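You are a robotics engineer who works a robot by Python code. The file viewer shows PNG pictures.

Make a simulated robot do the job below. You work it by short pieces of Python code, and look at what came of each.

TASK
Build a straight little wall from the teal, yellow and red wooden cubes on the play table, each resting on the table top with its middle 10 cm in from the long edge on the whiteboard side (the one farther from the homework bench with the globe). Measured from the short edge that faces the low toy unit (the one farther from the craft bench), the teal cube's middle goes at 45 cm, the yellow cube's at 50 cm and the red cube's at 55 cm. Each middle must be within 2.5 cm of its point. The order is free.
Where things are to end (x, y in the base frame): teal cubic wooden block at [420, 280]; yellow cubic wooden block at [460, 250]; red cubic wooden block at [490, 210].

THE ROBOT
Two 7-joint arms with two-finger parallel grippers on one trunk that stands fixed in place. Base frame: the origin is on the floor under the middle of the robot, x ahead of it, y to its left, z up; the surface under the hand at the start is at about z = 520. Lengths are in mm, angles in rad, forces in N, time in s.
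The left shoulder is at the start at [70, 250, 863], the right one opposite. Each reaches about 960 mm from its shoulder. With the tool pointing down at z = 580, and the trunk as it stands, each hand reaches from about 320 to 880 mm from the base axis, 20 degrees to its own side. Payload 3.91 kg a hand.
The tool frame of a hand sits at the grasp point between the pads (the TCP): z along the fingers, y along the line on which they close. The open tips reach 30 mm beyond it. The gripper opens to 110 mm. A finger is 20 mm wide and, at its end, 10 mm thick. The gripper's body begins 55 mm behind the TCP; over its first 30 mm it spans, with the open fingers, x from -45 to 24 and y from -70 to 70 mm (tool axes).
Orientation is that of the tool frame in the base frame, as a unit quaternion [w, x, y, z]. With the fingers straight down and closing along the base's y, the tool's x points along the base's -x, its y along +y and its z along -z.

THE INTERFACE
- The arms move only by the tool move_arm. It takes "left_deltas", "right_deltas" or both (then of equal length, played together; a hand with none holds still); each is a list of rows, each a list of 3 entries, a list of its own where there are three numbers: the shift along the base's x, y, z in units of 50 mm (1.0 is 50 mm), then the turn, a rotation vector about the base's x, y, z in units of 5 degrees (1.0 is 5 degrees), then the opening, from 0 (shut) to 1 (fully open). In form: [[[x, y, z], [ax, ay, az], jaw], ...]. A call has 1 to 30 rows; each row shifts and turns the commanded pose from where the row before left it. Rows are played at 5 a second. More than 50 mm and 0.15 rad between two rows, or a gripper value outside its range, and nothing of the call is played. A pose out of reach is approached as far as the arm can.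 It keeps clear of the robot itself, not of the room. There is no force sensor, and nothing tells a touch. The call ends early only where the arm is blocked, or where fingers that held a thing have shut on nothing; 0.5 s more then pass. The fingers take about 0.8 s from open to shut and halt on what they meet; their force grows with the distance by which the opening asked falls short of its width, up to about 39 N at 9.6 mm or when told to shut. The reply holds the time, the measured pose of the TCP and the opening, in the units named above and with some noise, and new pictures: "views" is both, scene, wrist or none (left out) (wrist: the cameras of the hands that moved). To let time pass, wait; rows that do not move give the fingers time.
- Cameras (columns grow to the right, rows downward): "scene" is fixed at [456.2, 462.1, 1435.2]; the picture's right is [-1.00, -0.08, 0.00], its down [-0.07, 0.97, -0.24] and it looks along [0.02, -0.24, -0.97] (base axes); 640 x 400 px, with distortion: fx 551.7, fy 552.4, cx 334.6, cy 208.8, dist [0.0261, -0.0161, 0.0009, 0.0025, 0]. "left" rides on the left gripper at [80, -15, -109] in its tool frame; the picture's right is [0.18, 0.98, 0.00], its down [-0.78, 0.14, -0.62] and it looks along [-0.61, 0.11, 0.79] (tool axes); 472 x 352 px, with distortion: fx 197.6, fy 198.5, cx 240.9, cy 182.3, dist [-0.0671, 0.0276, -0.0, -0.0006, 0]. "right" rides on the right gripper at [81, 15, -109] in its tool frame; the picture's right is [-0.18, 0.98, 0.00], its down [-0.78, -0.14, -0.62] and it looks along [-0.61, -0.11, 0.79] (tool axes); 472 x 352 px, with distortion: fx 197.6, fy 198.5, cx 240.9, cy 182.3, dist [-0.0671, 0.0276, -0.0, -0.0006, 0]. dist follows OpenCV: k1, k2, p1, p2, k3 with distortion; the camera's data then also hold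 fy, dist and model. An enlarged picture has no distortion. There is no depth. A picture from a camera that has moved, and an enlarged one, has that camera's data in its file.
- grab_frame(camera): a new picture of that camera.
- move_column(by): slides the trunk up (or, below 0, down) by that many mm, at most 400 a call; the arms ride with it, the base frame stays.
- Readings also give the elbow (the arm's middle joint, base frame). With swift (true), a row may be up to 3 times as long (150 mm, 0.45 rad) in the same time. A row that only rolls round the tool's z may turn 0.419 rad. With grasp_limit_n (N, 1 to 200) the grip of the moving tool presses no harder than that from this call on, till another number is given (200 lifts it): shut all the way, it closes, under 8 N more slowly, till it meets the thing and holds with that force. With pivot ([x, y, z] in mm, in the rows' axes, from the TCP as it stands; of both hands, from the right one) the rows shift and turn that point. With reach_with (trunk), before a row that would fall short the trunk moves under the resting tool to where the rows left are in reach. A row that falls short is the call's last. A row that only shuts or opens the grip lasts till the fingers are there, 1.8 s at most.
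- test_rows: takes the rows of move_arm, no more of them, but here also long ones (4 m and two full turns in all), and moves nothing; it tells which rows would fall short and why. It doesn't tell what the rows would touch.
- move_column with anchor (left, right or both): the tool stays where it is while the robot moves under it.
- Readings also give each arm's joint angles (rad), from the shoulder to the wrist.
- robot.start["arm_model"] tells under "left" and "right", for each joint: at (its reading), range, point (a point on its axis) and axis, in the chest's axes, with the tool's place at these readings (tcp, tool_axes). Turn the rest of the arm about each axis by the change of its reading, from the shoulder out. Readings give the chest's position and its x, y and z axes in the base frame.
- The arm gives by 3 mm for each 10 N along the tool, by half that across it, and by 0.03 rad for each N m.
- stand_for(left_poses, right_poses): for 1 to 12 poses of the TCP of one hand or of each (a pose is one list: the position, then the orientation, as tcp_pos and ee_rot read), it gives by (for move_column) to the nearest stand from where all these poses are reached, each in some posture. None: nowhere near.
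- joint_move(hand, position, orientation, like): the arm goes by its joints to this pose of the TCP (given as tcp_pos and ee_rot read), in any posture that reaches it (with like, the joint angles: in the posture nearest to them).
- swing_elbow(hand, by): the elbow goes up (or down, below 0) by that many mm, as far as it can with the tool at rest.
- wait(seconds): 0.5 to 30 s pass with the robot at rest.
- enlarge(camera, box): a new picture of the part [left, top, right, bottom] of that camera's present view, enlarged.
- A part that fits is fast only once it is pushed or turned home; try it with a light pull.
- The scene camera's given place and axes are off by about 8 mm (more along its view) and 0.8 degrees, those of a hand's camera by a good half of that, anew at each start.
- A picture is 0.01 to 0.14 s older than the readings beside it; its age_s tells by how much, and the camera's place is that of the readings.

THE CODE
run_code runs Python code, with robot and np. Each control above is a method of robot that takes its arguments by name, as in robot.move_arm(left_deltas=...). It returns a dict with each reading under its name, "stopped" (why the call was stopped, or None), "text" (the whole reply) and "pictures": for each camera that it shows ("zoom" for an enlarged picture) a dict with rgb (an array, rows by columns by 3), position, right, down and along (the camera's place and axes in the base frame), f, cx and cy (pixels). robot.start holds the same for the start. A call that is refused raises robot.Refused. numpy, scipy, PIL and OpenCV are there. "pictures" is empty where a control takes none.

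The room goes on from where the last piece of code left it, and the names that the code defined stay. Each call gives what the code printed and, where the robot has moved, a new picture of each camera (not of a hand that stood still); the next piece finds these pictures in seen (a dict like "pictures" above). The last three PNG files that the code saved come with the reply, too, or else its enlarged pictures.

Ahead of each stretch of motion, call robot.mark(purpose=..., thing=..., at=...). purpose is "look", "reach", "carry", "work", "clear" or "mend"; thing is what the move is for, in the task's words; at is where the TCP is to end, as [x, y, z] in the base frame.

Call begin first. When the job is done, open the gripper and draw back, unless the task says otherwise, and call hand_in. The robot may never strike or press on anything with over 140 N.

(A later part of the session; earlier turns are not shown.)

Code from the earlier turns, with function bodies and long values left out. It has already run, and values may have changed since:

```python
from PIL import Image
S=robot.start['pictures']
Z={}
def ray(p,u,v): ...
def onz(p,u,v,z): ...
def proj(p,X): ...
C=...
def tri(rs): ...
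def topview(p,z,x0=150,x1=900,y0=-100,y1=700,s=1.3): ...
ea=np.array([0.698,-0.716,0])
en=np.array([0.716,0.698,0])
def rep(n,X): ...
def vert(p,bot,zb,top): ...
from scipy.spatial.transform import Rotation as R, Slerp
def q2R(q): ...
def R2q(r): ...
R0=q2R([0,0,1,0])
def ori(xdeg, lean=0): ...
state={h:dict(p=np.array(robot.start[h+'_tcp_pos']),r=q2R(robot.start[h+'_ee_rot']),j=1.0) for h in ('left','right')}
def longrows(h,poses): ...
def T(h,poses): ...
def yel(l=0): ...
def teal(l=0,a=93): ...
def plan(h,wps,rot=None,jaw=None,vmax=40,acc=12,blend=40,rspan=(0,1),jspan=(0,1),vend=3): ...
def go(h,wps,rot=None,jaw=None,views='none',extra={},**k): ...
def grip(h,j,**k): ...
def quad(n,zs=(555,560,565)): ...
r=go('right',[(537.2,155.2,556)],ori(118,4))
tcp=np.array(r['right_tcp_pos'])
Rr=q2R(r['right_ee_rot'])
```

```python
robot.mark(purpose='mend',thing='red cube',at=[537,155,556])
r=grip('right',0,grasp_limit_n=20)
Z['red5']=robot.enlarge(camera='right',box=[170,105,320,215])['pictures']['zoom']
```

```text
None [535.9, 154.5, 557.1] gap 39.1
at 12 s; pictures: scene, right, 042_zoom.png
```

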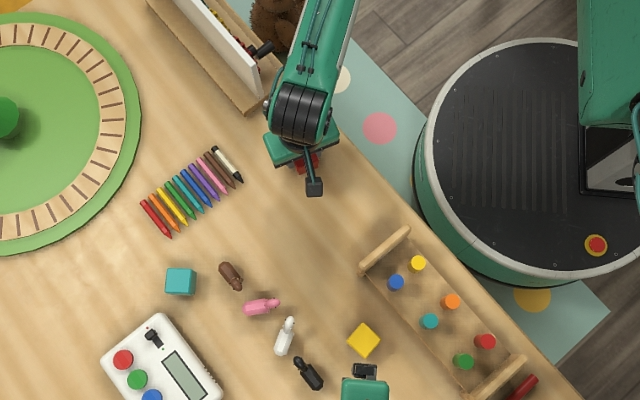

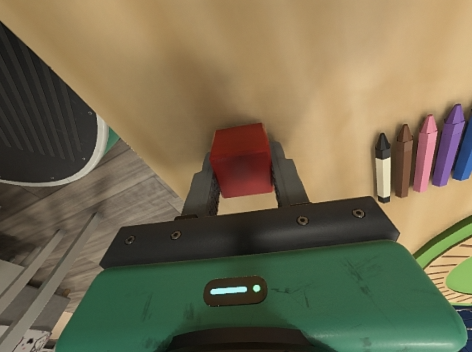

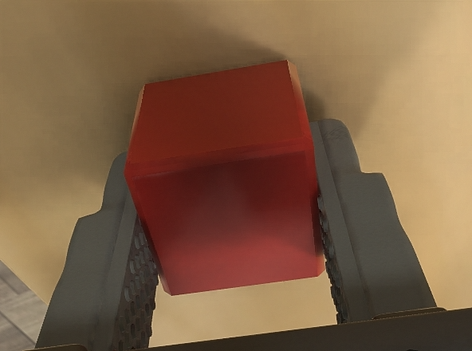

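```python
robot.mark(purpose='carry',thing='red cube',at=[491.5,211.5,556])
r=go('right',[(537,155,592),(491.5,211.5,592),(491.5,211.5,555.8)],ori(134,4),blend=25,vmax=25,acc=8,rspan=(.15,.8),vend=2)
Z['red6']=robot.enlarge(camera='right',box=[170,105,320,215])['pictures']['zoom']
```

```text
9 rows None [493.1, 212.1, 556.0] err [1.6 0.6 0.2] [-0.1  0.1 -0.2] gap 39.1 elbow [441.3, -142.8, 749.6] [1.274, -0.215, -1.548, 1.293, 1.216, -1.625, 2.311]
at 14 s; pictures: scene, right, 046_zoom.png
```

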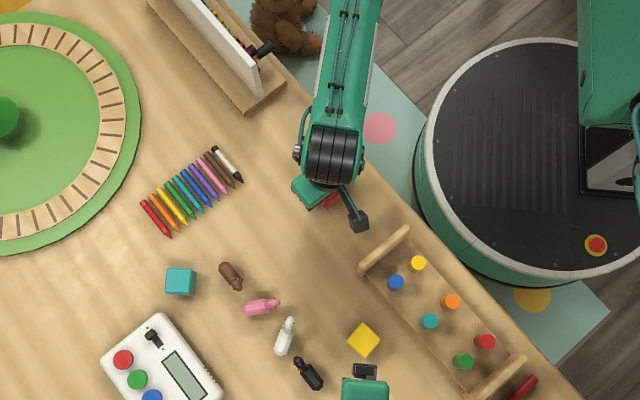

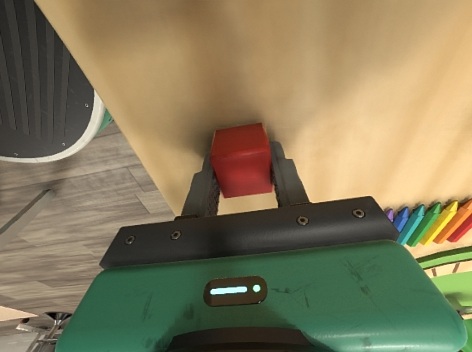

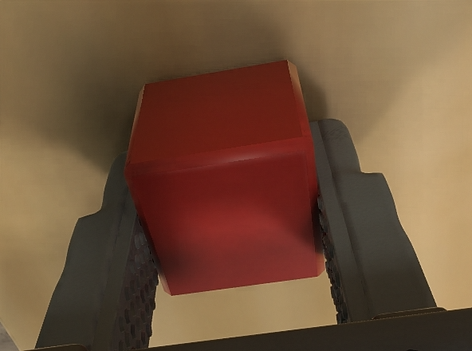

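```python
robot.mark(purpose='clear',thing='red cube',at=[510,30,680])
r=grip('right',0.62)
r=go('right',[(491.5,211.5,670),(510,30,680)],blend=65)
robot.mark(purpose='reach',thing='teal cube',at=[716,383,556])
r=go('left',[(690,398,730),(716,383,625)],ori(93,0),0.62,blend=70,rspan=(0,.9))
Z['teal2']=robot.enlarge(camera='left',box=[170,70,320,180])['pictures']['zoom']
```

```text
None [493.1, 212.4, 555.5] gap 68.4
11 rows None [509.8, 29.1, 680.4] err [-0.2 -0.9  0.4] [-0.1 -0.1 -0.2] gap 68.4 elbow [461.9, -323.9, 824.0] [1.461, 0.236, -1.424, 1.766, 1.436, -1.759, 2.314]
Traceback (most recent call last):
  File "code20", line 6, in <module>
    r=go('left',[(690,398,730),(716,383,625)],ori(93,0),0.62,blend=70,rspan=(0,.9))
  File "code10", line 27, in go
    assert 'every row is in reach' in t,t
           ^^^^^^^^^^^^^^^^^^^^^^^^^^^^
AssertionError: left hand would fall short: row 15 (row 15: joint 1, 2 at its end (1 is at the shoulder); short by 6.0 mm and 0.0 rad; another posture of the arm reaches the last pose; with reach_with the robot looks for a place from which the rows are in reach)
at 18 s; pictures: scene, right
```

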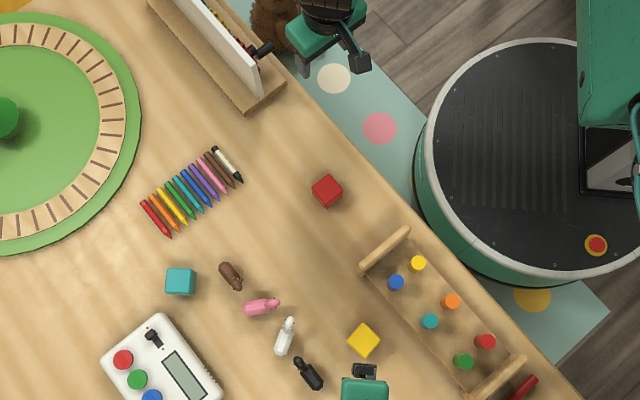

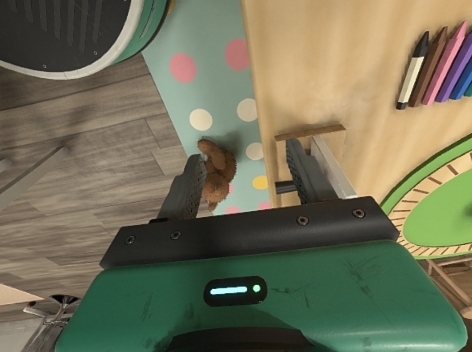

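```python
def fulltest(wps,rest,**k):
    rows,new,X=plan('left',wps,ori(93,0),0.62,**k)
    old=state['left'];state['left']=new
    rows2=longrows('left',rest);state['left']=old
    return len(rows),robot.test_rows(left_deltas=(rows+rows2)[:30])['text'][:110]
rest=teal()[1:]+yel()
for w,k in [([(716,383,640)],{}),([(700,392,670),(716,383,625)],dict(blend=40)),([(700,392,670),(716,383,625)],dict(blend=40,rspan=(0.2,1))),([(600,540,690),(716,383,660),(716,383,625)],dict(blend=80)),([(520,500,670),(716,383,660),(716,383,625)],dict(blend=80)),([(520,420,690),(716,383,660),(716,383,625)],dict(blend=80))]:
    print(w,k,fulltest(w,rest,**k))
M=robot.start['arm_model']['left'];chest=np.array(robot.start['chest position'])
def fk(q):
    Rm=np.eye(3);t=np.zeros(3);pts=[]
    for i in range(7):
        p=np.array(M['point'][i]);a=np.array(M['axis'][i]);a=a/np.linalg.norm(a)
        pts.append(Rm@p+t+chest)
        Ri=R.from_rotvec(a*(q[i]-M['at'][i])).as_matrix();t=Rm@(p-Ri@p)+t;Rm=Rm@Ri
    return Rm@np.array(M['tcp'])+t+chest,Rm@np.array(M['tool_axes']).T,pts
from scipy.optimize import least_squares
lo,hi=np.array(M['range']).T
def ik(P,Q,q0,w=1):
    f=lambda q:(lambda o:np.r_[o[0]-P,300*R.from_matrix(o[1]@Q.as_matrix().T).as_rotvec(),w*(q-q0)])(fk(q))
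    return least_squares(f,q0,bounds=(lo,hi)).x
q=ik(np.array([716,383,650]),ori(93),np.array([1.2,0.7,1.4,1.2,1.3,-1.6,0]));print(q.round(2).tolist(),fk(q)[0],fk(q)[2][3])
```

```text
[(716, 383, 640)] {} (14, 'left hand would fall short: row 15, 16 (row 15: joint 1, 2 at its end (1 is at the shoulder); short by 73.0 mm')
[(700, 392, 670), (716, 383, 625)] {'blend': 40} (14, 'left hand would fall short: row 14, 15, 16 (row 14: joint 1, 2 at its end (1 is at the shoulder); short by 5.0')
[(700, 392, 670), (716, 383, 625)] {'blend': 40, 'rspan': (0.2, 1)} (17, 'left hand would fall short: row 17, 18, 19 (row 17: joint 1, 2 at its end (1 is at the shoulder); short by 5.0')
[(600, 540, 690), (716, 383, 660), (716, 383, 625)] {'blend': 80} (14, 'left hand would fall short: row 14, 15, 16 (row 14: joint 1, 2 at its end (1 is at the shoulder); short by 8.0')
[(520, 500, 670), (716, 383, 660), (716, 383, 625)] {'blend': 80} (14, 'left hand would fall short: row 14, 15, 16 (row 14: joint 1, 2 at its end (1 is at the shoulder); short by 7.0')
[(520, 420, 690), (716, 383, 660), (716, 383, 625)] {'blend': 80} (14, 'left hand would fall short: row 14, 15, 16 (row 14: joint 1, 2 at its end (1 is at the shoulder); short by 7.0')
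[1.03, 0.52, -0.49, 1.19, 0.76, -2.01, -1.31] [716. 383. 650.] [379.1 440.6 696.7]
at 18 s; pictures: scene
```

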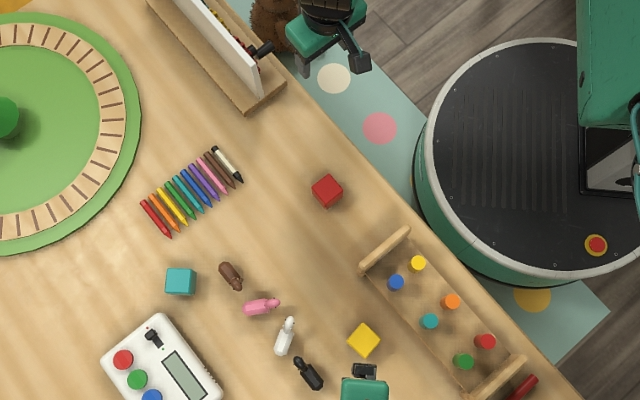

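```python
q0=np.array(r['left_joint angles']);print(q0.round(2).tolist(),r['left_tcp_pos'],r['chest position'])
for j3 in(-1.0,-1.3,-1.6):
    q=ik(np.array([716,383,665]),ori(93),np.array([1.3,0.6,j3,1.2,1.3,-1.7,-1.2]));print(q.round(2).tolist(),fk(q)[0],fk(q)[2][3])
    for u in np.linspace(0,1,6):
        o=fk(q0+(q-q0)*u);print('  ',o[0],'tilt',round(float(np.degrees(np.arccos(-o[1][2,2].clip(-1,1))))),'elbow',o[2][3])
    qq=q
    for P,Q in rest:
        qq=ik(np.array(P),Q,qq);print('    ',P,qq.round(2).tolist(),fk(qq)[2][3])
```

```text
[-0.05, 1.49, 0.37, 1.91, 1.6, -1.91, 0.33] [424.8, 554.2, 766.9] [-0.6, -1.7, 860.5]
[1.28, 0.72, -1.05, 1.19, 1.24, -1.78, -1.14] [716. 383. 665.] [371.6 499.6 783.5]
   [423.6 554.8 769.7] tilt 0 elbow [ 86.8 648.6 837.6]
   [457.2 570.1 712.1] tilt 8 elbow [108.5 638.7 778.4]
   [511.2 549.2 659.3] tilt 13 elbow [158.9 617.9 734.9]
   [579.1 500.  628.4] tilt 14 elbow [228.6 586.8 718.1]
   [650.  438.6 629.1] tilt 10 elbow [304.2 546.8 734.3]
   [716. 383. 665.] tilt 0 elbow [371.6 499.6 783.5]
     (714, 381, 557) [1.14, 0.7, -1.09, 1.15, 1.19, -1.61, -1.16] [361.1 494.  739.6]
     (714, 381, 660) [1.27, 0.72, -1.05, 1.2, 1.24, -1.78, -1.13] [370.1 500.5 780.8]
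     (423, 283, 660) [1.06, 1.11, -1.02, 2.29, 1.45, -1.78, 0.31] [244.1 599.  776.4]
     (423, 283, 557) [0.89, 1.1, -1.14, 2.24, 1.22, -1.6, 0.26] [227.3 597.6 744.5]
     (423, 283, 690) [1.12, 1.1, -1.0, 2.29, 1.53, -1.83, 0.32] [251.2 597.9 787.4]
     (410, 450, 650) [1.02, 1.55, -1.08, 2.17, 1.52, -1.53, -0.02] [ 97.8 648.8 856.6]
     (410, 450, 557) [0.89, 1.5, -1.2, 2.12, 1.36, -1.33, -0.01] [110.1 647.  839.2]
     (410, 450, 690) [1.08, 1.55, -1.02, 2.17, 1.59, -1.63, -0.02] [ 98.  648.8 859.5]
     (458, 247, 690) [1.24, 0.97, -1.13, 2.19, 1.51, -1.81, 0.37] [298.7 569.9 792.6]
     (458, 247, 557) [1.03, 0.98, -1.27, 2.14, 1.24, -1.6, 0.31] [277.2 570.3 744.6]
     (458, 247, 670) [1.21, 0.98, -1.16, 2.19, 1.47, -1.78, 0.36] [294.7 571.4 786.7]
[1.36, 0.75, -1.21, 1.19, 1.35, -1.71, -1.12] [716. 383. 665.] [370.2 507.5 807.2]
   [423.6 554.8 769.7] tilt 0 elbow [ 86.8 648.6 837.6]
   [458.6 564.6 709.3] tilt 9 elbow [109.6 639.1 780.7]
   [514.  538.3 655.8] tilt 14 elbow [161.3 619.2 740.4]
   [581.7 486.3 625.8] tilt 15 elbow [231.7 589.7 728.6]
   [651.1 427.8 627.5] tilt 11 elbow [306.4 551.9 751.1]
   [716. 383. 665.] tilt 0 elbow [370.2 507.5 807.2]
     (714, 381, 557) [1.22, 0.73, -1.25, 1.15, 1.3, -1.54, -1.14] [363.8 501.4 762.9]
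     (714, 381, 660) [1.36, 0.75, -1.21, 1.2, 1.35, -1.71, -1.11] [369.  508.4 804.7]
     (423, 283, 660) [1.21, 1.14, -1.21, 2.29, 1.48, -1.7, 0.32] [244.7 604.7 805.2]
     (423, 283, 557) [1.04, 1.13, -1.33, 2.24, 1.25, -1.52, 0.29] [235.8 601.8 771.4]
     (423, 283, 690) [1.27, 1.13, -1.18, 2.29, 1.56, -1.75, 0.33] [249.4 603.9 815.6]
     (410, 450, 650) [1.19, 1.55, -1.25, 2.17, 1.53, -1.52, -0.02] [ 97.9 648.8 858.3]
     (410, 450, 557) [1.05, 1.5, -1.37, 2.12, 1.37, -1.32, -0.01] [111.5 647.1 843.4]
     (410, 450, 690) [1.24, 1.55, -1.19, 2.17, 1.59, -1.62, -0.02] [ 97.9 648.8 861.2]
     (458, 247, 690) [1.34, 1.0, -1.25, 2.19, 1.54, -1.74, 0.37] [297.7 575.  816.7]
     (458, 247, 557) [1.13, 0.99, -1.4, 2.14, 1.27, -1.53, 0.33] [283.9 573.4 766.9]
     (458, 247, 670) [1.32, 1.0, -1.28, 2.19, 1.5, -1.71, 0.36] [294.9 575.9 810. ]
[1.45, 0.77, -1.38, 1.19, 1.45, -1.64, -1.11] [716. 383. 665.] [369.5 512.5 831.8]
   [423.6 554.8 769.7] tilt 0 elbow [ 86.8 648.6 837.6]
   [460.1 558.6 705.9] tilt 10 elbow [110.9 639.3 782.2]
   [516.9 526.  651.5] tilt 16 elbow [164.6 619.8 744.9]
   [584.4 470.6 622.2] tilt 17 elbow [236.2 591.2 738.2]
   [652.2 415.3 625.1] tilt 12 elbow [310.  554.8 767.8]
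   [716. 383. 665.] tilt 0 elbow [369.5 512.5 831.8]
     (714, 381, 557) [1.31, 0.74, -1.42, 1.15, 1.41, -1.47, -1.12] [367.3 505.7 787. ]
     (714, 381, 660) [1.45, 0.77, -1.38, 1.2, 1.45, -1.63, -1.1] [368.5 513.4 829.5]
     (423, 283, 660) [1.37, 1.16, -1.38, 2.29, 1.51, -1.63, 0.32] [245.4 607.6 830.5]
     (423, 283, 557) [1.19, 1.14, -1.5, 2.24, 1.28, -1.46, 0.31] [243.6 603.5 795.6]
     (423, 283, 690) [1.42, 1.15, -1.35, 2.29, 1.58, -1.68, 0.33] [247.9 607.1 840.5]
     (410, 450, 650) [1.35, 1.55, -1.41, 2.17, 1.53, -1.52, -0.02] [ 98.  648.8 859.7]
     (410, 450, 557) [1.21, 1.51, -1.54, 2.12, 1.37, -1.31, -0.0] [112.8 647.2 847.3]
     (410, 450, 690) [1.4, 1.55, -1.35, 2.17, 1.6, -1.62, -0.02] [ 97.9 648.9 862.6]
     (458, 247, 690) [1.46, 1.01, -1.39, 2.19, 1.57, -1.68, 0.37] [296.7 578.2 840.5]
     (458, 247, 557) [1.25, 1.0, -1.53, 2.14, 1.3, -1.47, 0.35] [290.6 574.8 789.2]
     (458, 247, 670) [1.42, 1.02, -1.41, 2.19, 1.53, -1.65, 0.37] [295.2 578.7 833.1]
at 18 s; pictures: none, as the robot has not moved
```

```python
print('house',vert(S['left'],(304,103),517,(333,133)),onz(S['left'],373,59,517))
for z in (700,750,790): print(z,onz(S['left'],304,103,z),onz(S['left'],333,133,z),onz(S['left'],357,196,z))
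Pj=np.array([712,385,730])
qj=ik(Pj,ori(93),np.array([1.35,0.65,-1.4,1.2,1.35,-1.7,-1.2]));print(qj.round(2).tolist())
for u in np.linspace(0,1,9):
    o=fk(q0+(qj-q0)*u);print('  ',o[0],'tilt',round(float(np.degrees(np.arccos(-o[1][2,2].clip(-1,1))))),'elbow',o[2][3],'wrist',o[2][5])
```

```text
house (array([425.1, 669.7, 517. ]), array([422.7, 671.1, 649.2])) [338.5 754.4 517. ]
700 [383.7 603.8 700. ] [405.  641.9 700. ] [475.9 709.4 700. ]
750 [372.3 585.8 750. ] [387.7 613.1 750. ] [438.5 661.6 750. ]
790 [363.3 571.4 790. ] [373.8 590.1 790. ] [408.6 623.3 790. ]
[1.5, 0.76, -1.28, 1.2, 1.43, -1.78, -1.11]
   [423.6 554.8 769.7] tilt 0 elbow [ 86.8 648.6 837.6] wrist [423.8 554.8 959.7]
   [442.4 563.5 736.2] tilt 6 elbow [ 98.3 644.  801.9] wrist [442.3 583.  925.2]
   [470.6 557.3 703.8] tilt 11 elbow [122.9 635.4 771.3] wrist [471.4 593.3 890.3]
   [507.1 537.7 677.4] tilt 15 elbow [158.6 622.9 749.9] wrist [510.1 585.4 861.3]
   [548.9 507.8 661.2] tilt 16 elbow [202.2 606.6 740.7] wrist [555.2 561.  843.5]
   [592.7 472.4 657.5] tilt 16 elbow [249.5 587.  745.7] wrist [602.2 523.7 840.2]
   [635.7 436.7 667.3] tilt 13 elbow [296.4 564.4 765.8] wrist [646.3 478.4 852.4]
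   [675.8 406.2 691.1] tilt 8 elbow [338.4 539.2 800.4] wrist [683.7 430.4 879.4]
   [712. 385. 730.] tilt 0 elbow [371.4 511.8 847.6] wrist [711.9 384.9 920. ]
at 18 s; pictures: none, as the robot has not moved
```

```python
Pj=np.array([712,385,745.])
qj=ik(Pj,ori(93),np.array([1.35,0.65,-1.4,1.2,1.35,-1.7,-1.2]))
robot.mark(purpose='reach',thing='teal cube',at=[716,383,556])
r=robot.joint_move(hand='left',position=Pj.tolist(),orientation=[float(v) for v in R2q(ori(93))],like=qj.tolist())
print(r['text'])
state['left']=dict(p=Pj,r=ori(93),j=1.0)
t=T('left',teal()+yel());print(t)
if r['stopped'] is None and np.linalg.norm(np.array(r['left_tcp_pos'])-Pj)<5 and 'every' in t:
    r=go('left',[(716,383,630)],ori(93),0.62)
    Z['teal2']=robot.enlarge(camera='left',box=[170,70,320,180])['pictures']['zoom']
```

```text
time_s: 21.6
left_tcp_pos: [713.2, 385.8, 744.9]
left_ee_rot: [0.0, 0.688, 0.726, 0.0]
left_finger_gap: 110.0
left_joint angles: [1.492, 0.754, -1.223, 1.189, 1.407, -1.819, -1.114]
left_elbow: [374.6, 509.3, 845.2]
right_tcp_pos: [511.1, 30.7, 679.0]
right_ee_rot: [0.032, 0.392, 0.919, -0.014]
right_finger_gap: 68.4
right_joint angles: [1.457, 0.234, -1.429, 1.765, 1.431, -1.756, 2.314]
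right_elbow: [461.4, -323.3, 821.8]
trunk travel left (down, up): [-298.0, 642.0]
chest position: [0.7, -2.6, 863.4]
chest axes: [[1.0, 0.0, -0.0007], [0.0, 1.0, 0.0023], [0.0007, -0.0023, 1.0]]
every row is in reach
7 rows None [717.4, 382.1, 629.6] err [ 1.4 -0.9 -0.4] [0.1 0.1 0.1] gap 67.8 elbow [366.3, 510.5, 798.6] [1.34, 0.754, -1.271, 1.183, 1.363, -1.639, -1.119]
at 24 s; pictures: scene, left, 064_zoom.png
```

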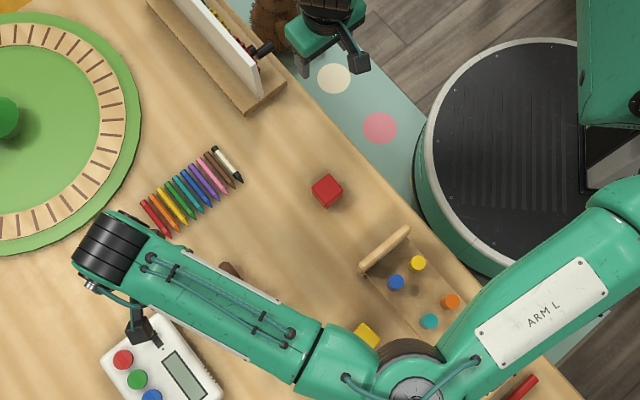

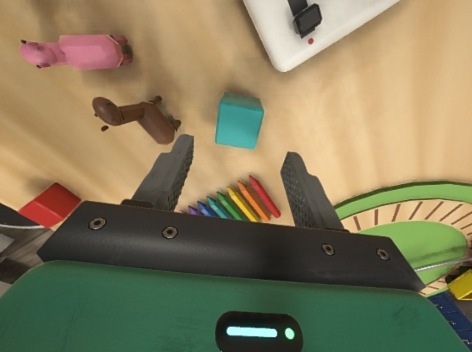

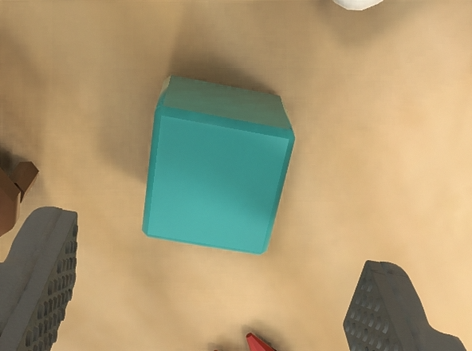

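```python
C['teal2']=[(155,105),(297,133),(265,255),(141,235)]
quad('teal2',(550,555,560))
tcp=np.array(r['left_tcp_pos']);Rr=q2R(r['left_ee_rot'])
print(proj(Z['teal2'],[tcp+Rr.apply([x,y,30]) for y in(-33.9,33.9) for x in(10,-10)]))
print(onz(Z['teal2'],170,75,516),onz(Z['teal2'],281,97,516))
L=seen['left']
rep('giraffe head',tri([ray(Z['horseS'],376,149),ray(L,104,108)]))
print(onz(L,165,138,555),onz(L,176,126,516))
print('lever',tri([ray(Z['horseS'],88,311),ray(L,310,19)]))
```

```text
550 teal2 [713.1 386.9 550. ] [(43.9, 2.6), (42.9, -87.4), (43.5, -176.8), (43.4, 93.1)]
555 teal2 [712.7 388.9 555. ] [(42.7, 2.6), (41.7, -87.4), (42.3, -176.8), (42.2, 93.1)]
560 teal2 [712.3 390.9 560. ] [(41.6, 2.6), (40.6, -87.4), (41.2, -176.8), (41.1, 93.1)]
[[ 97.6 225. ]
 [ 93.6 292.2]
 [358.1 267.7]
 [335.8 328.9]]
[692.1 408.5 516. ] [731.2 410.4 516. ]
giraffe head [608.8 387.7 589.1] [7.4, 7.4] a 147 n 707
[642.7 361.1 555. ] [643.7 358.2 516. ]
lever (array([708.1, 466.2, 680.2]), [5.7, 5.7])
at 24 s; pictures: none, as the robot has not moved
```

```python
def adj(p,x):
    B=np.array([p['right'],p['down'],p['along']]).T
    B2=B@R.from_rotvec(np.radians(x[3:6])).as_matrix()
    q=dict(p);q['position']=p['position']+B@x[:3];q['right'],q['down'],q['along']=B2.T;return q
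t0=np.array(robot.start['left_tcp_pos'])
def sq(c,a,z,s=39.5): 
    return [np.r_[c+R.from_euler('z',a,degrees=True).apply([u*s/2,v*s/2,0])[:2],z] for u,v in((1,1),(1,-1),(-1,-1),(-1,1))]
def f(x):
    e=[(proj(adj(Z['teal2'],x),[tcp+Rr.apply([xx,y,30]) for y in(-33.9,33.9) for xx in(9,-9)])-[(77,213),(76,287),(367,261),(344,326)]).ravel()/3,
       (proj(adj(S['left'],x),[t0+R0.apply([9,y,30]) for y in(-55,55)])-[(163.3,131),(313.5,156)]).ravel()/1.2,
       (proj(adj(Z['teal2'],x),sq(x[6:8],x[8],x[9]))-C['teal2']).ravel()/2,
       (proj(adj(Z['yelL'],x),sq(x[10:12],x[12],x[9]))-C['yelL']).ravel()/2,
       x[:6]/[4.5,4.5,10,.45,.45,.45],[(x[9]-557)/4]]
    return np.concatenate(e)
o=least_squares(f,np.r_[np.zeros(6),714,385,93,556,410,450,143]);xl=o.x;print(xl,o.fun)
```

```text
[  1.4  -0.   14.8   0.1  -0.2  -0.1 714.6 385.1  92.9 554.7 416.2 454.1
 143. ] [ 0.9  0.9  0.3 -1.3 -0.1  0.8  0.  -0.6 -1.1  0.2 -0.2 -0.1  0.5  0.2
 -0.4 -0.4 -0.2  0.3  0.2 -0.1  0.3 -0.6  0.2  0.1  0.2  0.3 -0.7  0.4
  0.3 -0.   1.5  0.1 -0.4 -0.2 -0.6]
at 24 s; pictures: none, as the robot has not moved
```

```python
robot.mark(purpose='reach',thing='teal cube',at=[714.5,385,555])
r=go('left',[(714.5,384.5,555)])
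r=grip('left',0,grasp_limit_n=20)
Z['teal3']=robot.enlarge(camera='left',box=[165,90,315,200])['pictures']['zoom']
```

```text
5 rows None [714.3, 383.5, 554.7] err [-0.2 -1.  -0.3] [0.1 0.1 0.1] gap 67.8 elbow [363.8, 502.3, 763.3] [1.236, 0.737, -1.278, 1.145, 1.321, -1.527, -1.14]
None [714.7, 384.0, 554.9] gap 39.3
at 27 s; pictures: scene, left, 069_zoom.png
```

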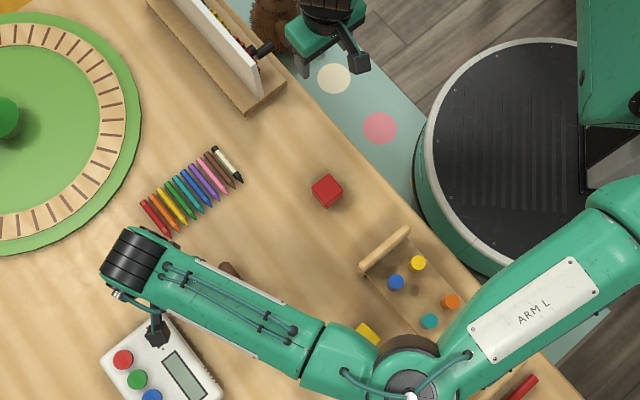

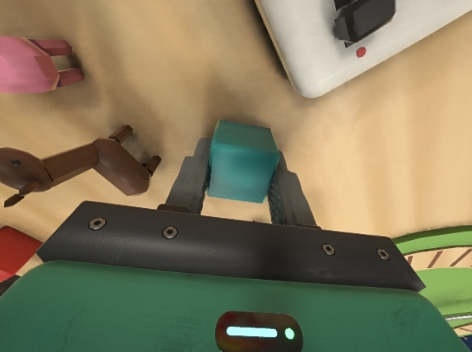

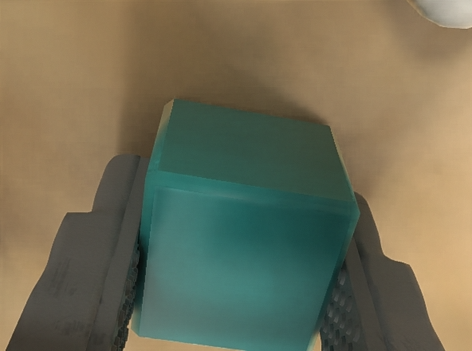

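```python
print('board',[ (b,round(b@ea)) for b in vert(adj(Z['benchL'],xl),(326,203),515,(183,236))])
P=np.array([onz(adj(Z['teal3'],xl),*c,555) for c in [(146,174),(361,205),(131,335)]]);print(P,(P[1]+P[2])/2)
robot.mark(purpose='carry',thing='teal cube',at=[423,282.5,555])
r=go('left',[(714.5,384.5,680),(426,279.5,680),(425,280.5,620)],ori(134),blend=[50,50],rspan=(.2,.85))
Z['teal4']=robot.enlarge(camera='left',box=[100,20,380,220])['pictures']['zoom']
```

```text
board [(array([431.2, 348.2, 515. ]), 52), (array([429.7, 347.6, 618.4]), 51)]
[[693.9 404.7 555. ]
 [732.9 407.8 555. ]
 [696.1 366.  555. ]] [714.5 386.9 555. ]
15 rows None [424.4, 278.9, 620.4] err [-0.6 -1.6  0.4] [0.2 0.2 0.1] gap 39.3 elbow [243.3, 602.1, 789.2] [1.14, 1.126, -1.244, 2.278, 1.389, -1.639, 0.314]
at 30 s; pictures: scene, left, 073_zoom.png
```

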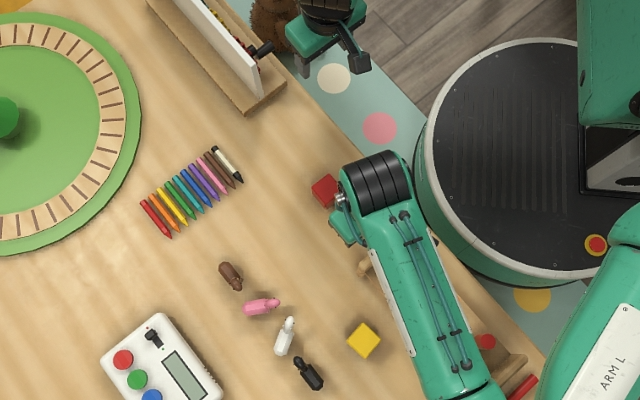

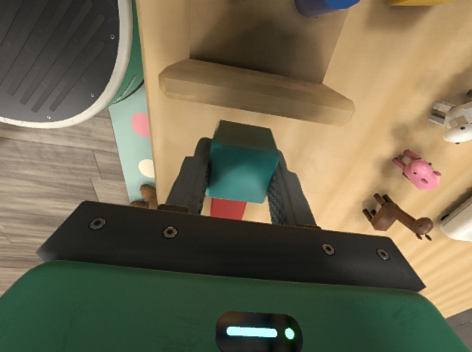

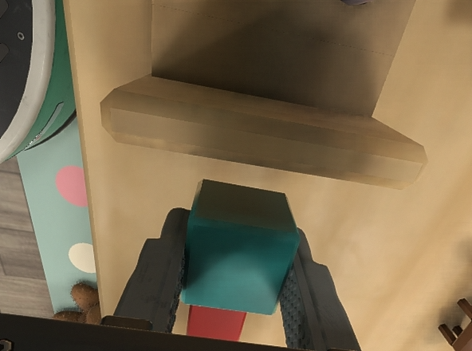

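```python
A=adj(Z['teal4'],xl)
for z in (612,620):
  for uv in [(115,141),(402,189),(113,91),(424,147)]:
    X=onz(A,*uv,z);print(z,X,round(X@ea,1),round(X@en,1))
for uv in [(64,0),(80,150),(98,290)]:
    X=onz(A,*uv,513);print('edge',X,round(X@en,1))
for uv in [(349,4)]: print('peg',onz(adj(seen['left'],xl),328,-5,620))
print(np.array([424,281.5,0])@ea,np.array([424,281.5,0])@en)
```

```text
612 [365. 276. 612.] 57.2 453.9
612 [432.9 343.8 612. ] 56.0 549.9
612 [355.5 286.  612. ] 43.3 454.1
612 [423.2 353.9 612. ] 42.0 550.1
620 [365.  279.5 620. ] 54.7 456.4
620 [427.8 342.2 620. ] 53.6 545.2
620 [356.2 288.8 620. ] 41.9 456.6
620 [418.9 351.6 620. ] 40.7 545.3
edge [306.6 262.1 513. ] 402.4
edge [355.4 210.8 513. ] 401.5
edge [435.2 130.4 513. ] 402.6
peg [374.9 355.6 620. ]
94.39800000000001 500.07099999999997
at 30 s; pictures: none, as the robot has not moved
```

```python
robot.mark(purpose='carry',thing='teal cube',at=[424.5,282,554.5])
r=go('left',[(424.5,282,554.5)],vmax=22,acc=8,vend=2)
```

```text
6 rows None [425.1, 280.8, 555.4] err [ 0.6 -1.2  0.9] [0.  0.  0.1] gap 39.3 elbow [236.3, 601.2, 766.0] [1.021, 1.119, -1.306, 2.231, 1.244, -1.527, 0.286]
at 32 s; pictures: scene, left
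```

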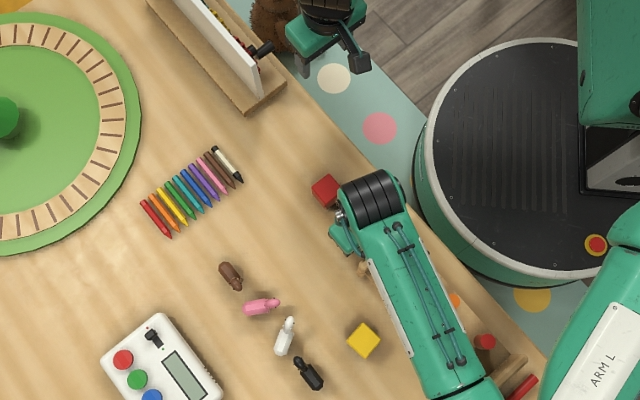

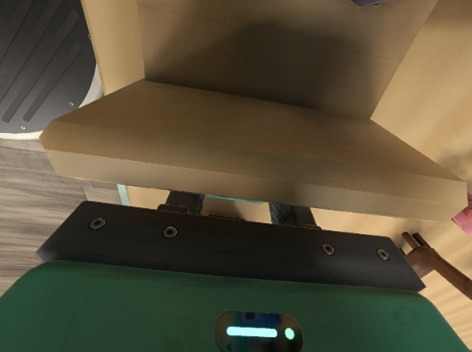

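```python
robot.mark(purpose='clear',thing='teal cube',at=[425,281,660])
r=grip('left',0.6)
rows,new,X=plan('left',[(426,280,705),(416,454,705),(416,454,632)],ori(143),blend=[42,36],rspan=(.35,.9))
print(X)
old=state['left'];state['left']=new
more=longrows('left',[((416,454,555),ori(143)),((416,454,690),ori(143)),((458,247,690),ori(134)),((458,247,555),ori(134)),((458,247,700),ori(134))]);state['left']=old
t=robot.test_rows(left_deltas=rows+more)['text'];print(t)
if 'every' in t:
    robot.mark(purpose='reach',thing='yellow cube',at=[416,454,555])
    r=go('left',[(426,280,705),(416,454,705),(416,454,632)],ori(143),blend=[42,36],rspan=(.35,.9))
    Z['yel2']=robot.enlarge(camera='left',box=[170,70,320,180])['pictures']['zoom']
```

```text
None [424.2, 281.4, 554.9] gap 66.4
[[424.5 282.  554.5]
 [424.6 281.9 563.1]
 [424.8 281.6 583.1]
 [425.1 281.2 614.5]
 [425.5 280.7 653.3]
 [425.4 287.7 690.9]
 [423.6 322.3 705. ]
 [421.3 361.2 705. ]
 [419.1 400.1 705. ]
 [417.  437.4 701.2]
 [416.  453.5 676.6]
 [416.  454.  653.8]
 [416.  454.  638.9]
 [416.  454.  632. ]]
every row is in reach
13 rows None [416.4, 453.6, 633.0] err [ 0.4 -0.4  1. ] [ 0.1  0.1 -0.1] gap 66.4 elbow [100.1, 649.7, 855.2] [1.058, 1.534, -1.171, 2.142, 1.496, -1.489, -0.037]
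at 36 s; pictures: scene, left, 082_zoom.png
```

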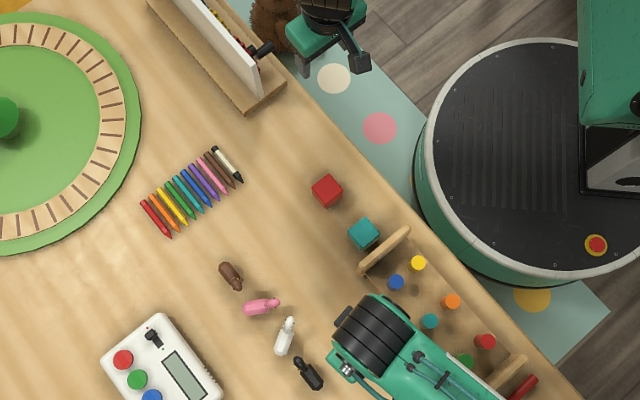

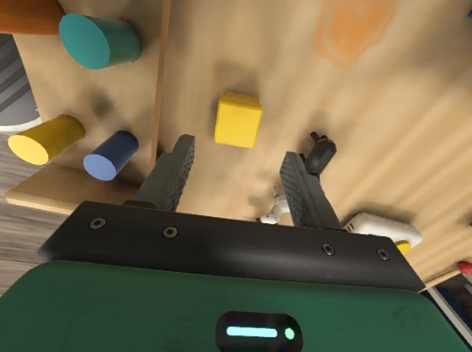

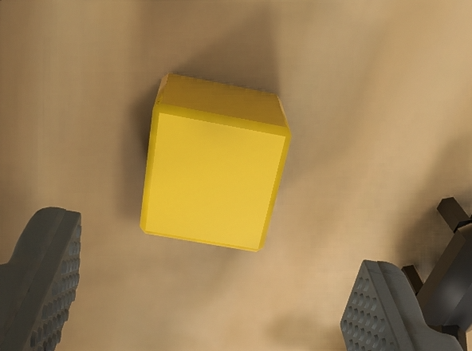

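```python
Z['yel2a']=adj(Z['yel2'],xl);C['yel2a']=[(153,103),(293,128),(260,253),(138,232)];quad('yel2a',(555,))
La=adj(seen['left'],xl)
for uv,z in [((99,166),615),((84,41),615),((320,155),550)]:
    X=onz(La,*uv,z);print(X,ori(143).inv().apply(X-[416,454,555]))
Z['wall']=robot.enlarge(camera='scene',box=[290,160,410,265])['pictures']['zoom']
```

```text
555 yel2a [413.  453.4 555. ] [(40.1, 53.6), (40.7, -37.8), (39.8, -127.4), (40.0, 142.5)]
[372.8 363.3 615. ] [-20.1 -98.4 -60. ]
[318.6 418.3 615. ] [ 56.3 -87.2 -60. ]
[481.6 516.8 550. ] [-14.6  89.6   5. ]
at 36 s; pictures: 084_zoom.png
```

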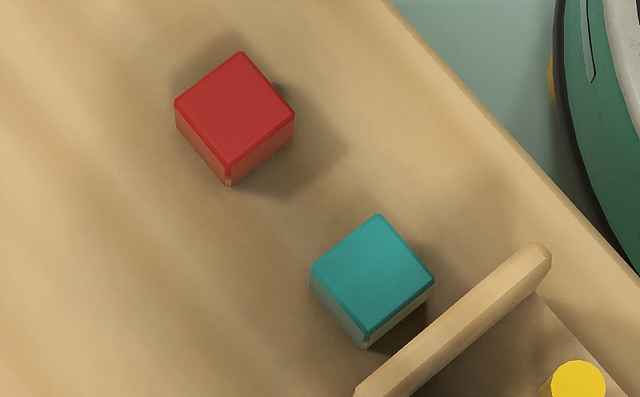

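```python
Z['wr']=Z['wt']=Z['wall'];C['wr']=[(241,49),(297,115),(227,170),(172,103)];C['wt']=[(379,211),(436,280),(365,338),(309,268)]
quad('wr',(555,));quad('wt',(555,))
robot.mark(purpose='reach',thing='yellow cube',at=[414,453,555])
r=go('left',[(413.8,453.2,555)])
r=grip('left',0,grasp_limit_n=20)
Z['yel3']=robot.enlarge(camera='left',box=[165,100,315,210])['pictures']['zoom']
```

```text
555 wr [487.9 208.4 555. ] [(39.1, 133.5), (39.4, 43.6), (38.9, -47.0), (39.1, -136.2)]
555 wt [422.8 277.5 555. ] [(38.8, 132.7), (39.8, 43.7), (38.6, -47.7), (39.5, -136.0)]
6 rows None [414.0, 453.6, 555.7] err [0.2 0.4 0.7] [ 0.1  0.2 -0.1] gap 66.4 elbow [112.0, 648.0, 836.9] [0.932, 1.496, -1.253, 2.103, 1.367, -1.323, -0.019]
None [413.7, 453.7, 556.1] gap 39.9
at 39 s; pictures: scene, left, 088_zoom.png
```

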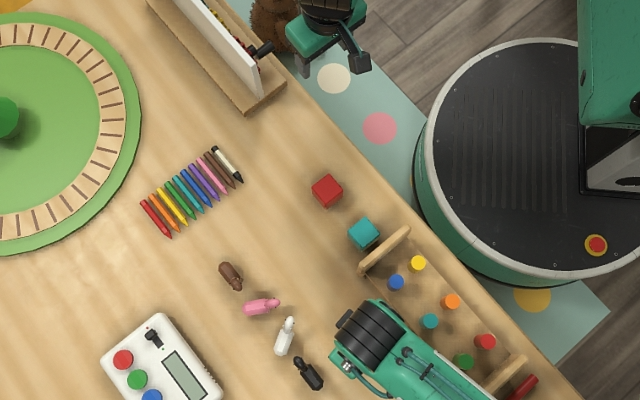

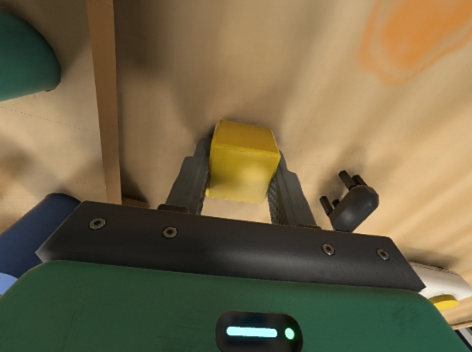

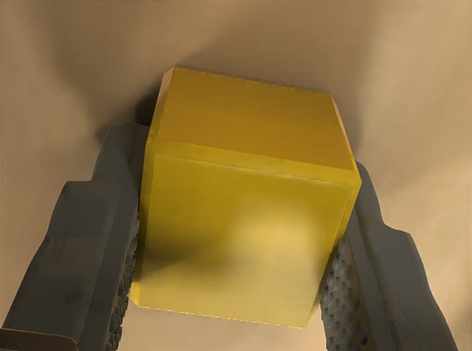

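```python
robot.mark(purpose='carry',thing='yellow cube',at=[457.5,246.5,555])
r=go('left',[(414.5,453.5,690),(457.5,247,690),(457.5,247,615)],ori(134),blend=[45,55],rspan=(.25,.85))
Z['yel4']=robot.enlarge(camera='left',box=[140,70,340,220])['pictures']['zoom']
```

```text
14 rows None [457.5, 246.4, 616.0] err [ 0.  -0.6  1. ] [-0.2  0.2  0.2] gap 39.9 elbow [287.7, 577.6, 776.3] [1.164, 0.995, -1.264, 2.18, 1.375, -1.66, 0.342]
at 42 s; pictures: scene, left, 092_zoom.png
```

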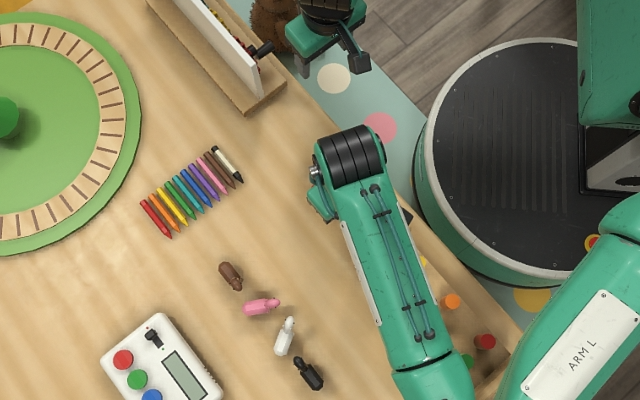

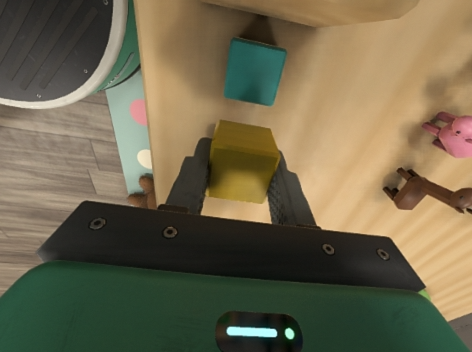

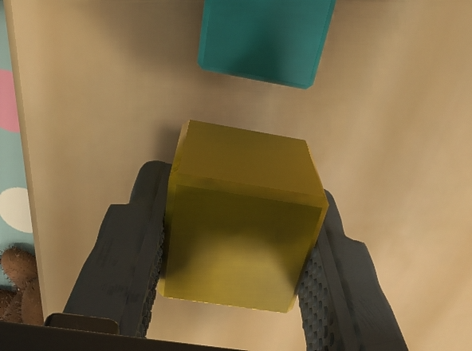

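```python
A=adj(Z['yel4'],xl)
for n,uv,z in [('teal',(197,68),555),('teal',(312,90),555),('yel',(169,172),615),('yel',(329,199),615),('yel',(158,295),615),('yel',(291,314),615),('yelbot',(189,120),576),('yelbot',(306,140),576)]:
    X=onz(A,*uv,z);print(n,X,round(X@ea,1),round(X@en,1))
```

```text
teal [423.4 254.1 555. ] 113.6 480.5
teal [451.8 281.6 555. ] 113.7 520.1
yel [428.5 247.3 615. ] 122.0 479.5
yel [457.2 274.9 615. ] 122.2 519.2
yel [456.5 218.8 615. ] 162.0 479.6
yel [485.6 246.5 615. ] 162.5 519.7
yelbot [430.6 247.2 576. ] 123.5 480.9
yelbot [457.2 273.4 576. ] 123.4 518.2
at 42 s; pictures: none, as the robot has not moved
```

```python
robot.mark(purpose='carry',thing='yellow cube',at=[457.7,247.2,554.7])
r=go('left',[(457.7,247.2,554.7)],vmax=20,acc=8,vend=2)
```

```text
6 rows None [457.7, 247.2, 556.2] err [0.  0.  1.5] [-0.1  0.3  0.2] gap 39.9 elbow [279.3, 574.4, 753.4] [1.065, 0.988, -1.316, 2.14, 1.253, -1.567, 0.316]
at 44 s; pictures: scene, left
```

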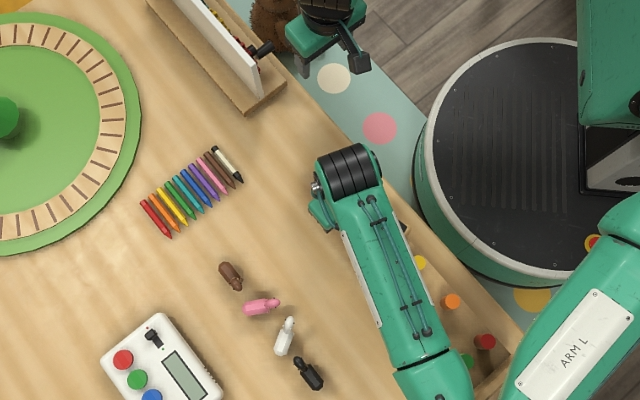

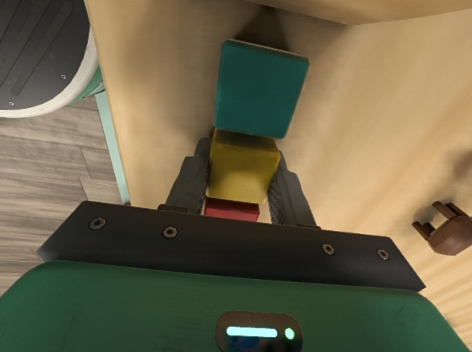

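```python
robot.mark(purpose='clear',thing='yellow cube',at=[450,450,730])
r=grip('left',0.62)
r=go('left',[(457.7,247.2,715),(450,450,730)],jaw=1.0,blend=65,jspan=(.35,.9))
Z['fin']=robot.enlarge(camera='scene',box=[290,160,410,265])['pictures']['zoom']
g=robot.grab_frame(camera='scene')['pictures']['scene']
d=np.abs(g['rgb'].astype(int)-S['scene']['rgb']).max(2)
Image.fromarray(np.clip(d*3,0,255).astype(np.uint8)).save('diff.png');Image.fromarray(Z['fin']['rgb']).save('fin.png')
```

```text
None [457.7, 247.1, 556.0] gap 68.4
12 rows None [450.0, 450.3, 730.1] err [0.  0.3 0.1] [-0.1 -0.2 -0. ] gap 110.0 elbow [142.0, 643.4, 850.0] [1.251, 1.436, -1.065, 2.051, 1.623, -1.754, -0.194]
at 47 s; pictures: scene, left, diff.png, fin.png
```

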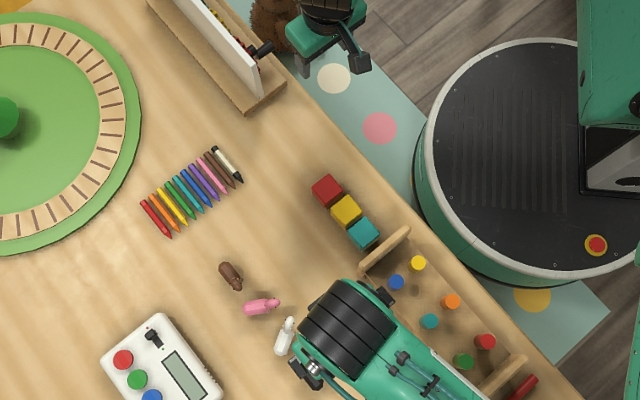

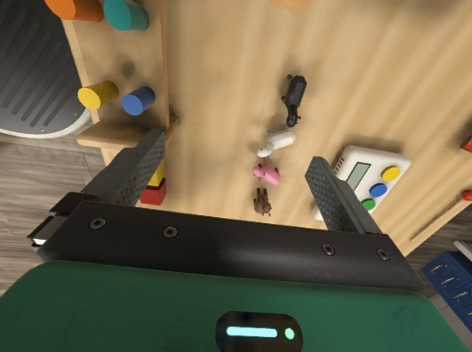

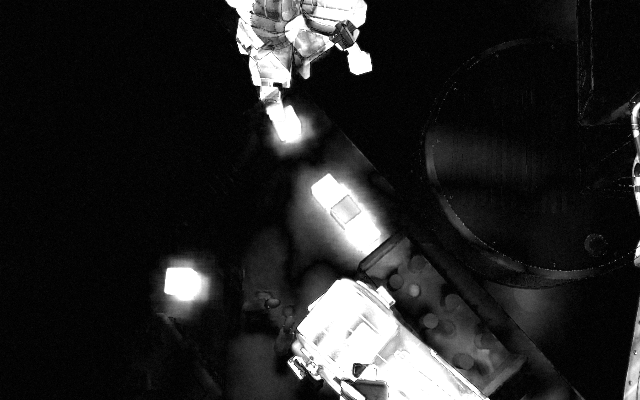

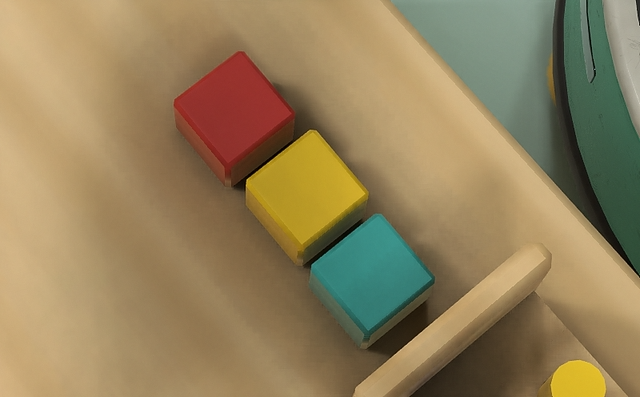

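```python
E=np.mean([onz(Z['fin'],*uv,512)@en for uv in [(388,0),(640,290)]])
for n,c,t in [('teal',C['wt'],(420,280)),('yellow',[(311,127),(370,196),(299,251),(244,183)],(460,250)),('red',C['wr'],(490,210))]:
    X=np.mean([onz(Z['fin'],*u,555) for u in c],0);print(n,X,'off',round(np.linalg.norm(X[:2]-t),1),'from long edge',round(X@en-E))
```

```text
teal [422.8 277.5 555. ] off 3.8 from long edge 97
yellow [453.9 242.1 555. ] off 10.0 from long edge 94
red [487.9 208.4 555. ] off 2.6 from long edge 95
at 47 s; pictures: none, as the robot has not moved
```

Request:
hand_in()

```text
Handed in.
```

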